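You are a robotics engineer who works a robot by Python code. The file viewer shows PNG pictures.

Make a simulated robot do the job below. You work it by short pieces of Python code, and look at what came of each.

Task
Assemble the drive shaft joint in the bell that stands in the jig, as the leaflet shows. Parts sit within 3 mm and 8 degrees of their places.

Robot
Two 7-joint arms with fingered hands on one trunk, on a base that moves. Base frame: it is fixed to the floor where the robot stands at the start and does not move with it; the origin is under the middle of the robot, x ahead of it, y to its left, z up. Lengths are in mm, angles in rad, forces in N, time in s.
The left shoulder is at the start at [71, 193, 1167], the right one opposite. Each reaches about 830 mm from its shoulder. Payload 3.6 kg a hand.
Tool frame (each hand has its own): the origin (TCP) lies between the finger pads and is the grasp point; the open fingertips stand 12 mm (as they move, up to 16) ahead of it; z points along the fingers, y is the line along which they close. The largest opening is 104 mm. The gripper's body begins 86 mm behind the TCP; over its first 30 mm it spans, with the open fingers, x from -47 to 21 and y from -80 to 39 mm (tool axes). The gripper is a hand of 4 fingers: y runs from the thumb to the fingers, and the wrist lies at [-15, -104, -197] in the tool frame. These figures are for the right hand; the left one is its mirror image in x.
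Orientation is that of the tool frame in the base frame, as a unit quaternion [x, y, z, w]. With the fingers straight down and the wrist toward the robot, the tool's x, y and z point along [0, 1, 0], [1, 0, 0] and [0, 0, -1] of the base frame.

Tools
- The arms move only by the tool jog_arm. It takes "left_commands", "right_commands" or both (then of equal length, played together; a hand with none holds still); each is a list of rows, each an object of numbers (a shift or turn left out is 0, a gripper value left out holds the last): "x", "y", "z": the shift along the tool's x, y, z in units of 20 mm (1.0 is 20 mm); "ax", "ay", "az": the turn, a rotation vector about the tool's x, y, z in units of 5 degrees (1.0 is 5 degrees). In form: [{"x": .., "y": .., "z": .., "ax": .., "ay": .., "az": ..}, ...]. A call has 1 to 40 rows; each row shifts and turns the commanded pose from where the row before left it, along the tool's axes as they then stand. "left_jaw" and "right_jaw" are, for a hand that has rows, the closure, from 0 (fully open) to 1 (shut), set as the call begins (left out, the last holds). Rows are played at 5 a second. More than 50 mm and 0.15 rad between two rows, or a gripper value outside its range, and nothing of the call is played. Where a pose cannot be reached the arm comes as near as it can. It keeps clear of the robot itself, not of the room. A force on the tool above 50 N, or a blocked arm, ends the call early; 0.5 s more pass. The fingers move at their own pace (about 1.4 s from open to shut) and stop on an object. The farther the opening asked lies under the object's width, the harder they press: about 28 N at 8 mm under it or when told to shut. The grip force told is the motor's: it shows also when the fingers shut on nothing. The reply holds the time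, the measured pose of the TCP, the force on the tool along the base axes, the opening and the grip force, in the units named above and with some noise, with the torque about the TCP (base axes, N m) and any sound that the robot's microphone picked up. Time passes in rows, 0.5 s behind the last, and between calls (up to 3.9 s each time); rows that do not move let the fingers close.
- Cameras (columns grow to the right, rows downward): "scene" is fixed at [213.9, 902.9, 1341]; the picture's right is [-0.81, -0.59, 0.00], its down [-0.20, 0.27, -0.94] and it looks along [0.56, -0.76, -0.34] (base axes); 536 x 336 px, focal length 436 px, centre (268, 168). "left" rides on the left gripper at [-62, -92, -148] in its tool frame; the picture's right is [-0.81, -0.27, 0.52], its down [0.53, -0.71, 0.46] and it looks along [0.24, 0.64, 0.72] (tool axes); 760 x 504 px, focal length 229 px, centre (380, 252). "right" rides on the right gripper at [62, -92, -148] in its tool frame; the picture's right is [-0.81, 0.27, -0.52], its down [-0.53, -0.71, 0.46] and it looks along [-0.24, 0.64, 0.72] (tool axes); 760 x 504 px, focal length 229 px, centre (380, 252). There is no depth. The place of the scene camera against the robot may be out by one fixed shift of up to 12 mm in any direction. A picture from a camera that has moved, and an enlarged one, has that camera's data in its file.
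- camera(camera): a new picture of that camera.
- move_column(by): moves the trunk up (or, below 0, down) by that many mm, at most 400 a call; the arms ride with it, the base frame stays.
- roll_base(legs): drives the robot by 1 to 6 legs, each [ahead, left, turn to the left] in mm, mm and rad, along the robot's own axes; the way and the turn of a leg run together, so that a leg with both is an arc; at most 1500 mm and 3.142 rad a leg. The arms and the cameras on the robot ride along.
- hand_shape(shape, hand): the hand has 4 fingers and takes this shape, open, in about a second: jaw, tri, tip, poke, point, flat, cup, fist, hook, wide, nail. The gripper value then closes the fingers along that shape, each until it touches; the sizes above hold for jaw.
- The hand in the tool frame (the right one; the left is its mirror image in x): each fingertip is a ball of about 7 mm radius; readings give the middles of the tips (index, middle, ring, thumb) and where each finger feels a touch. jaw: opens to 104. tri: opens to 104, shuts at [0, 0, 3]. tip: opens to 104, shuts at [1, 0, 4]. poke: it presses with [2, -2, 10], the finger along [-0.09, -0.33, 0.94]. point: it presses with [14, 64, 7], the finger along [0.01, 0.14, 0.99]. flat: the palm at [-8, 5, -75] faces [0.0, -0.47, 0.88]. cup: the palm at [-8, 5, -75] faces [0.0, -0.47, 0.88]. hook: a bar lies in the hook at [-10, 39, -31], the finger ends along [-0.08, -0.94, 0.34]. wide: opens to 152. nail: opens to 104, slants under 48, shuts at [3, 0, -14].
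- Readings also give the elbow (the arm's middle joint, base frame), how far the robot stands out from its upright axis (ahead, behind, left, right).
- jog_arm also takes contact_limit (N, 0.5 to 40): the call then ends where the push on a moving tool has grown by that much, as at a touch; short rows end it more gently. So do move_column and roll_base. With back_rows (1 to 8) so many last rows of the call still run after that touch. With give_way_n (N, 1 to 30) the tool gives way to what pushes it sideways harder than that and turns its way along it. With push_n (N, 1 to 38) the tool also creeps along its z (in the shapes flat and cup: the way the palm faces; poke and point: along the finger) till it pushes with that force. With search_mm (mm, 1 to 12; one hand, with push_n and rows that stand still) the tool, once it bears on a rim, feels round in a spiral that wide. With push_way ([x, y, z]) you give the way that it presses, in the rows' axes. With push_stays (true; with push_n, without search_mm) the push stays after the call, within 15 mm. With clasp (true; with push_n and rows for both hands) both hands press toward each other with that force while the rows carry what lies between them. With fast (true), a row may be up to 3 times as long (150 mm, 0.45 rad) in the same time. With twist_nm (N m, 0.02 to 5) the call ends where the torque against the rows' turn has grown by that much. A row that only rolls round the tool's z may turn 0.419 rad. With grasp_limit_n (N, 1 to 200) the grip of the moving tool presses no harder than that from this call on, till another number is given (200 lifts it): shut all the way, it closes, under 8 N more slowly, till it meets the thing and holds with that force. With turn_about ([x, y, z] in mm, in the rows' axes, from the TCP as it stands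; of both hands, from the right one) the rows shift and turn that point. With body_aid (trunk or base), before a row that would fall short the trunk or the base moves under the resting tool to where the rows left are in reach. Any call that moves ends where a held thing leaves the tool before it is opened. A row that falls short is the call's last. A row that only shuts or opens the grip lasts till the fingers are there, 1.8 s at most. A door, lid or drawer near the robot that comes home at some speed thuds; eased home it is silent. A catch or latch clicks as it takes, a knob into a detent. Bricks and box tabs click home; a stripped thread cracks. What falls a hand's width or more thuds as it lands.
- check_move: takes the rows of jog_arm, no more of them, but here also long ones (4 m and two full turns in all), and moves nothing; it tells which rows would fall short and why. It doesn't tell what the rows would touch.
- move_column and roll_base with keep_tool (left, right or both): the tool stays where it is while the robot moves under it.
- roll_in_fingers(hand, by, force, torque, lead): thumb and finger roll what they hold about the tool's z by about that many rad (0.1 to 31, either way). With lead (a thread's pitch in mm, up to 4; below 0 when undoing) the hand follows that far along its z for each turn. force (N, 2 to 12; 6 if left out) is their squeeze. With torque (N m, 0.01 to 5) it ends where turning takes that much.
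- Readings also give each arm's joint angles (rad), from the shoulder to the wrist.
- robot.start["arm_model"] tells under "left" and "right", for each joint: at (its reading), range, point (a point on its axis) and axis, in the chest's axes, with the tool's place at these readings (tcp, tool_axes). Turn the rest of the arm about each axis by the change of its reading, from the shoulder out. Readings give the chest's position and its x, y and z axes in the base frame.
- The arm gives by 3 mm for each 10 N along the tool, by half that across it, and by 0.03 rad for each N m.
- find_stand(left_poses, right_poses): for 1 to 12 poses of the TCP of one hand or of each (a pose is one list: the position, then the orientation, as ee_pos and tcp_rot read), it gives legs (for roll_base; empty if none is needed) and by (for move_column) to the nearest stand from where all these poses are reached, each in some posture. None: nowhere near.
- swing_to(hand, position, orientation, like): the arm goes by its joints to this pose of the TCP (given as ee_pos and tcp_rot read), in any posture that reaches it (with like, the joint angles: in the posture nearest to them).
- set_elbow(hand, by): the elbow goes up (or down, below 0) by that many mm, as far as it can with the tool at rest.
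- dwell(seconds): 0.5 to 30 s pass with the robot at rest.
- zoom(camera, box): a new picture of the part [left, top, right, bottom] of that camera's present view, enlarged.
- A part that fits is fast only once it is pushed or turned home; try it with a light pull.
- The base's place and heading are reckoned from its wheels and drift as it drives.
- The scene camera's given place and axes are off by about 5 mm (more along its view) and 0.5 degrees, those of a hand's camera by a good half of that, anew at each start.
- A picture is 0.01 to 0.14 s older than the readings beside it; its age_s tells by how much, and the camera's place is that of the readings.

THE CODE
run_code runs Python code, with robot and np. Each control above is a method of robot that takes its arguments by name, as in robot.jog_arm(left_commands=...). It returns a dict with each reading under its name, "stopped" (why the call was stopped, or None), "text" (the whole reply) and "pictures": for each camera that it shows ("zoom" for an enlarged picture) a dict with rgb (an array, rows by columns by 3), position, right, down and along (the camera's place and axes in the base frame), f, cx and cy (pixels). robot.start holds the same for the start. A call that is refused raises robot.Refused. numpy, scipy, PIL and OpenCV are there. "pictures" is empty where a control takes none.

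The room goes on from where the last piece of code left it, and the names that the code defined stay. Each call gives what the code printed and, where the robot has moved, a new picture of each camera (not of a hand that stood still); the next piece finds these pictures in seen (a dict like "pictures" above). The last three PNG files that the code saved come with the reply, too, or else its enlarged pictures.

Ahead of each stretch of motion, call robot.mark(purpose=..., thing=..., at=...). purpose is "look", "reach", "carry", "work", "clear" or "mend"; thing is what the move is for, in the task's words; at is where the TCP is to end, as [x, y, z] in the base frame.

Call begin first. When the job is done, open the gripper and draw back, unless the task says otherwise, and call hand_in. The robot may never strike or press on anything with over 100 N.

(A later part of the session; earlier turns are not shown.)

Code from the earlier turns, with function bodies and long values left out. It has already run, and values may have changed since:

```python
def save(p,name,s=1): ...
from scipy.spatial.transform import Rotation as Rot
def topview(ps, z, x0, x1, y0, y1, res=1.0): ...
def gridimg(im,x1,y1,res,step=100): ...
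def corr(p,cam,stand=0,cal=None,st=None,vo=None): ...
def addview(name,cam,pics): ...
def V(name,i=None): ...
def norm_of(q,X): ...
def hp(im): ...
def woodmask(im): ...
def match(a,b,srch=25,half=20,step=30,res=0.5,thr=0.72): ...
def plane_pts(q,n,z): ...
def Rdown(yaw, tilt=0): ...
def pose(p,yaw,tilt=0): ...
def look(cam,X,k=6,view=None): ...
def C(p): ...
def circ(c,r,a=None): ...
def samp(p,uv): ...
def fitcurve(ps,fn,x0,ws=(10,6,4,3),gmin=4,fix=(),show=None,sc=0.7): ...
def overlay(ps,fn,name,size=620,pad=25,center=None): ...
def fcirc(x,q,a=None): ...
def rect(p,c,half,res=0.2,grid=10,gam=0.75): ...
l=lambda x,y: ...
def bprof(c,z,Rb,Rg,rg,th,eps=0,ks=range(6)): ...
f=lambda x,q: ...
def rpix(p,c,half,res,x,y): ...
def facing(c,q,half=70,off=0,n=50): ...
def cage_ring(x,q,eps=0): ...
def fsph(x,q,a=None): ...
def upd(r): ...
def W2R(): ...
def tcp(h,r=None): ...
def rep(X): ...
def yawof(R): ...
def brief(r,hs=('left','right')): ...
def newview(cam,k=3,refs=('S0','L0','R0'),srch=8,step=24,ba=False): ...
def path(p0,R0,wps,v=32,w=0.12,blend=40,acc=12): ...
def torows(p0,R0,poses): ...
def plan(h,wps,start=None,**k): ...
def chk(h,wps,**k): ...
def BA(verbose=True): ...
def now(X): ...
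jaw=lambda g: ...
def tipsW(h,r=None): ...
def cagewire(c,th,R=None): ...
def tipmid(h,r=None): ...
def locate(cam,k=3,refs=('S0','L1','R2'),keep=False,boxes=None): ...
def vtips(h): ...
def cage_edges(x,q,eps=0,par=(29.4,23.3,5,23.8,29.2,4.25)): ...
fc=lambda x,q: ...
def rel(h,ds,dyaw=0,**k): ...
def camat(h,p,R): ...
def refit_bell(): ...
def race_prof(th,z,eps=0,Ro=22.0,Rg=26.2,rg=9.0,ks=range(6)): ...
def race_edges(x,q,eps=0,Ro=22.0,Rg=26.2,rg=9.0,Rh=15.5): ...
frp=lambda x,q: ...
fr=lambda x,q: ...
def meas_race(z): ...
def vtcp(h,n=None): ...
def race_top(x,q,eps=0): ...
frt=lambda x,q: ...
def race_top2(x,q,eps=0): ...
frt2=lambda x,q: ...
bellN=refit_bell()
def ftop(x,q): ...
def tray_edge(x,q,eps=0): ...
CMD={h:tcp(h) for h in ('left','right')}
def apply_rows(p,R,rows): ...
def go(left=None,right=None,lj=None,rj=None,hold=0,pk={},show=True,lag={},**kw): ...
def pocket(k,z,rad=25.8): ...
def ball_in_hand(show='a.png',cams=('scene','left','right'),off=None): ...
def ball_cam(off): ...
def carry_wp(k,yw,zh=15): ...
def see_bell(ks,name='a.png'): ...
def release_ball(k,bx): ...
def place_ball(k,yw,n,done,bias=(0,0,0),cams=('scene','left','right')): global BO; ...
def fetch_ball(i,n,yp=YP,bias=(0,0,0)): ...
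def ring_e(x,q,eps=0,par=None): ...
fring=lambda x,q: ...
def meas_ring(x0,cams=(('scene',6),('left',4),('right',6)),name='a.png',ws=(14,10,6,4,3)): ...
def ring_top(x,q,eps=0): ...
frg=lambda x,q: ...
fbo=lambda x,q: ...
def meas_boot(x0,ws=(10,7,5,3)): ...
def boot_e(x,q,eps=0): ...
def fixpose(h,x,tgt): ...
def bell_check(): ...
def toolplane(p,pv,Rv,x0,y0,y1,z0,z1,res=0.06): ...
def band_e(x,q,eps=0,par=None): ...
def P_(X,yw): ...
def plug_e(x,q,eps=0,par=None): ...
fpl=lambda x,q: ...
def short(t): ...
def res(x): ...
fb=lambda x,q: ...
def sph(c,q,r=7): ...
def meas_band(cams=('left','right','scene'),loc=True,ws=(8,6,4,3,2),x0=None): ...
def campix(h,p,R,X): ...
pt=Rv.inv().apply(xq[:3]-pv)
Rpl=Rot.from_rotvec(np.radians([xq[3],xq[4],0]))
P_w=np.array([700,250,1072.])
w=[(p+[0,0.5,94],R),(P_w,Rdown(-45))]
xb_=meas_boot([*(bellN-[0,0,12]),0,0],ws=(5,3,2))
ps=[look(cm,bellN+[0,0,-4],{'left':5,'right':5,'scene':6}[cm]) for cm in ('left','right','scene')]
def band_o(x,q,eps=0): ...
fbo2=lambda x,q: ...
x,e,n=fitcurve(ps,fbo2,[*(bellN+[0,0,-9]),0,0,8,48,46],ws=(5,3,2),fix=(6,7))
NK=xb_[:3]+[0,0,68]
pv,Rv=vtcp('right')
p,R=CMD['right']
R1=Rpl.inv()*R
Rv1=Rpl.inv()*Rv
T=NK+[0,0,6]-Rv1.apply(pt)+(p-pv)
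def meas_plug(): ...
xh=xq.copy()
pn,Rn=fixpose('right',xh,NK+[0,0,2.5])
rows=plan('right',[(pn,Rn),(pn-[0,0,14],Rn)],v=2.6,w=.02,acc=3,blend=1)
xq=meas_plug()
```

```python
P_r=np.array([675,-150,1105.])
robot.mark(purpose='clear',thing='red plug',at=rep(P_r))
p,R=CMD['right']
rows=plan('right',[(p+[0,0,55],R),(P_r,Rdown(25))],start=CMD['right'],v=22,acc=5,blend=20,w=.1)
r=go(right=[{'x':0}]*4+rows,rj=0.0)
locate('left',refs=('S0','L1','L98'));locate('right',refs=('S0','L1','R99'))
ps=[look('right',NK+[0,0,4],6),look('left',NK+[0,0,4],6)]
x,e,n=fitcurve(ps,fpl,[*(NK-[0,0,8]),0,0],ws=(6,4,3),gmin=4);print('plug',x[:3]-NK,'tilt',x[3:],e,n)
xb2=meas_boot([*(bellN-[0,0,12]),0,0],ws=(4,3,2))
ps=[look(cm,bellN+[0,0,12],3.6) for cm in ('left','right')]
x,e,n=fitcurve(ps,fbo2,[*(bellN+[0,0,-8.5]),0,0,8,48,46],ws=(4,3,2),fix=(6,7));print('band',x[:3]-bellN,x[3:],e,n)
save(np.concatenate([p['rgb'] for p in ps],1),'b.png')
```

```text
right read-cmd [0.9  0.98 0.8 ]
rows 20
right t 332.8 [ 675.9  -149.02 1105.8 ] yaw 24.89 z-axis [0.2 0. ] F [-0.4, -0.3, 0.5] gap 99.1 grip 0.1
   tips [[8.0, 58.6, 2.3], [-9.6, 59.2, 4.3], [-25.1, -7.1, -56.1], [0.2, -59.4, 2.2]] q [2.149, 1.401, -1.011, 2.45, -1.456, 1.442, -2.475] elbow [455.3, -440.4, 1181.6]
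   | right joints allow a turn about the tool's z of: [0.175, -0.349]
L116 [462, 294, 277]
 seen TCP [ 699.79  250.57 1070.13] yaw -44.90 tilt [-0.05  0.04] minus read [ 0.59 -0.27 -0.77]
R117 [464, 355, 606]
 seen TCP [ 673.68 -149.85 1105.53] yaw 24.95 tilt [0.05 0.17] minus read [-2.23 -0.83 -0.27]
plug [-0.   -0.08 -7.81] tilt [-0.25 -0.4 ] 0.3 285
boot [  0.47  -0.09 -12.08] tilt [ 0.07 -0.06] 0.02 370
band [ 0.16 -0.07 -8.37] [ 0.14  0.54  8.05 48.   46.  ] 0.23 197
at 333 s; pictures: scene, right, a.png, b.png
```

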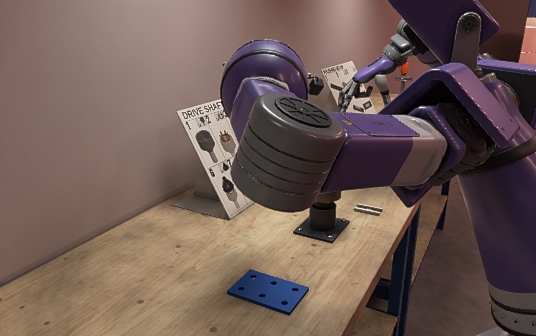

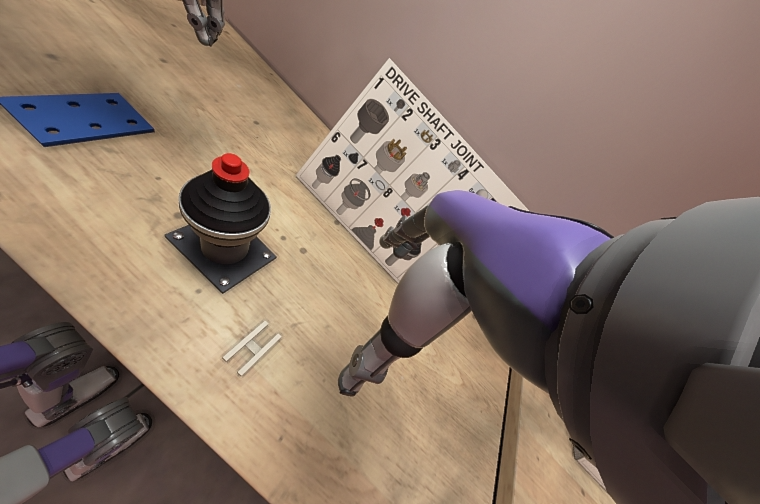

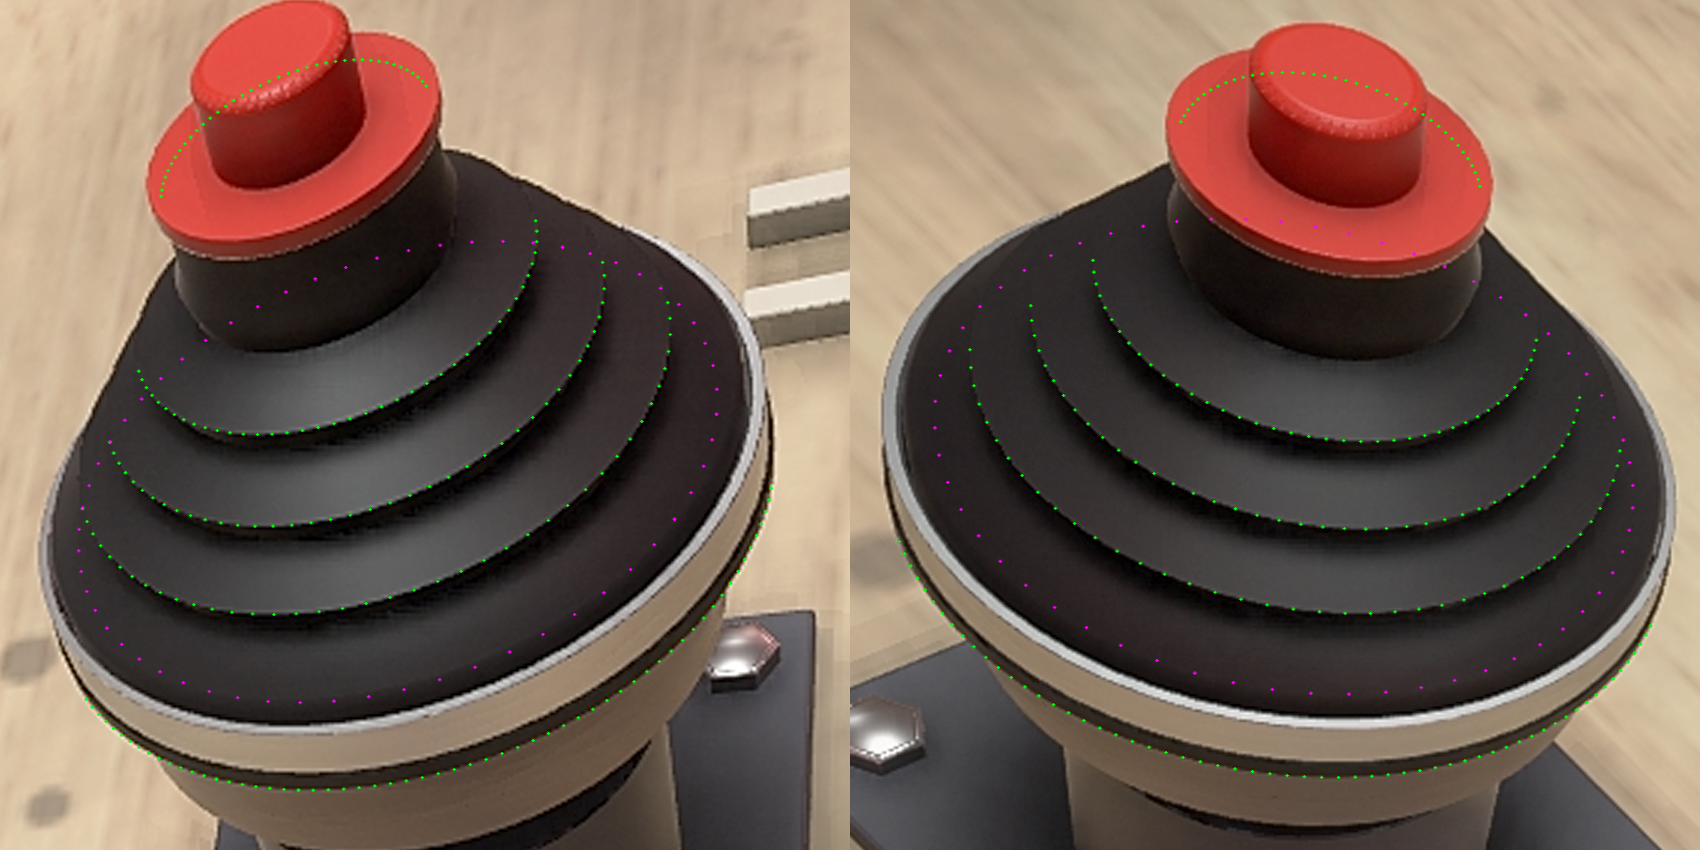

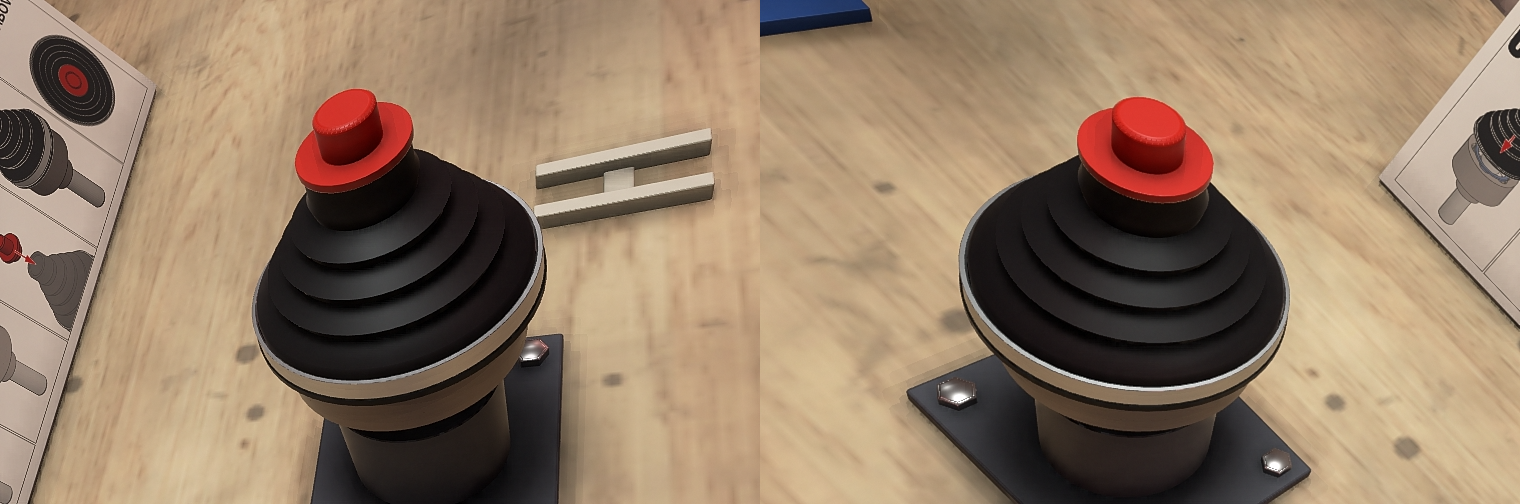

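Request:
hand_in()

```text
Handed in.
```

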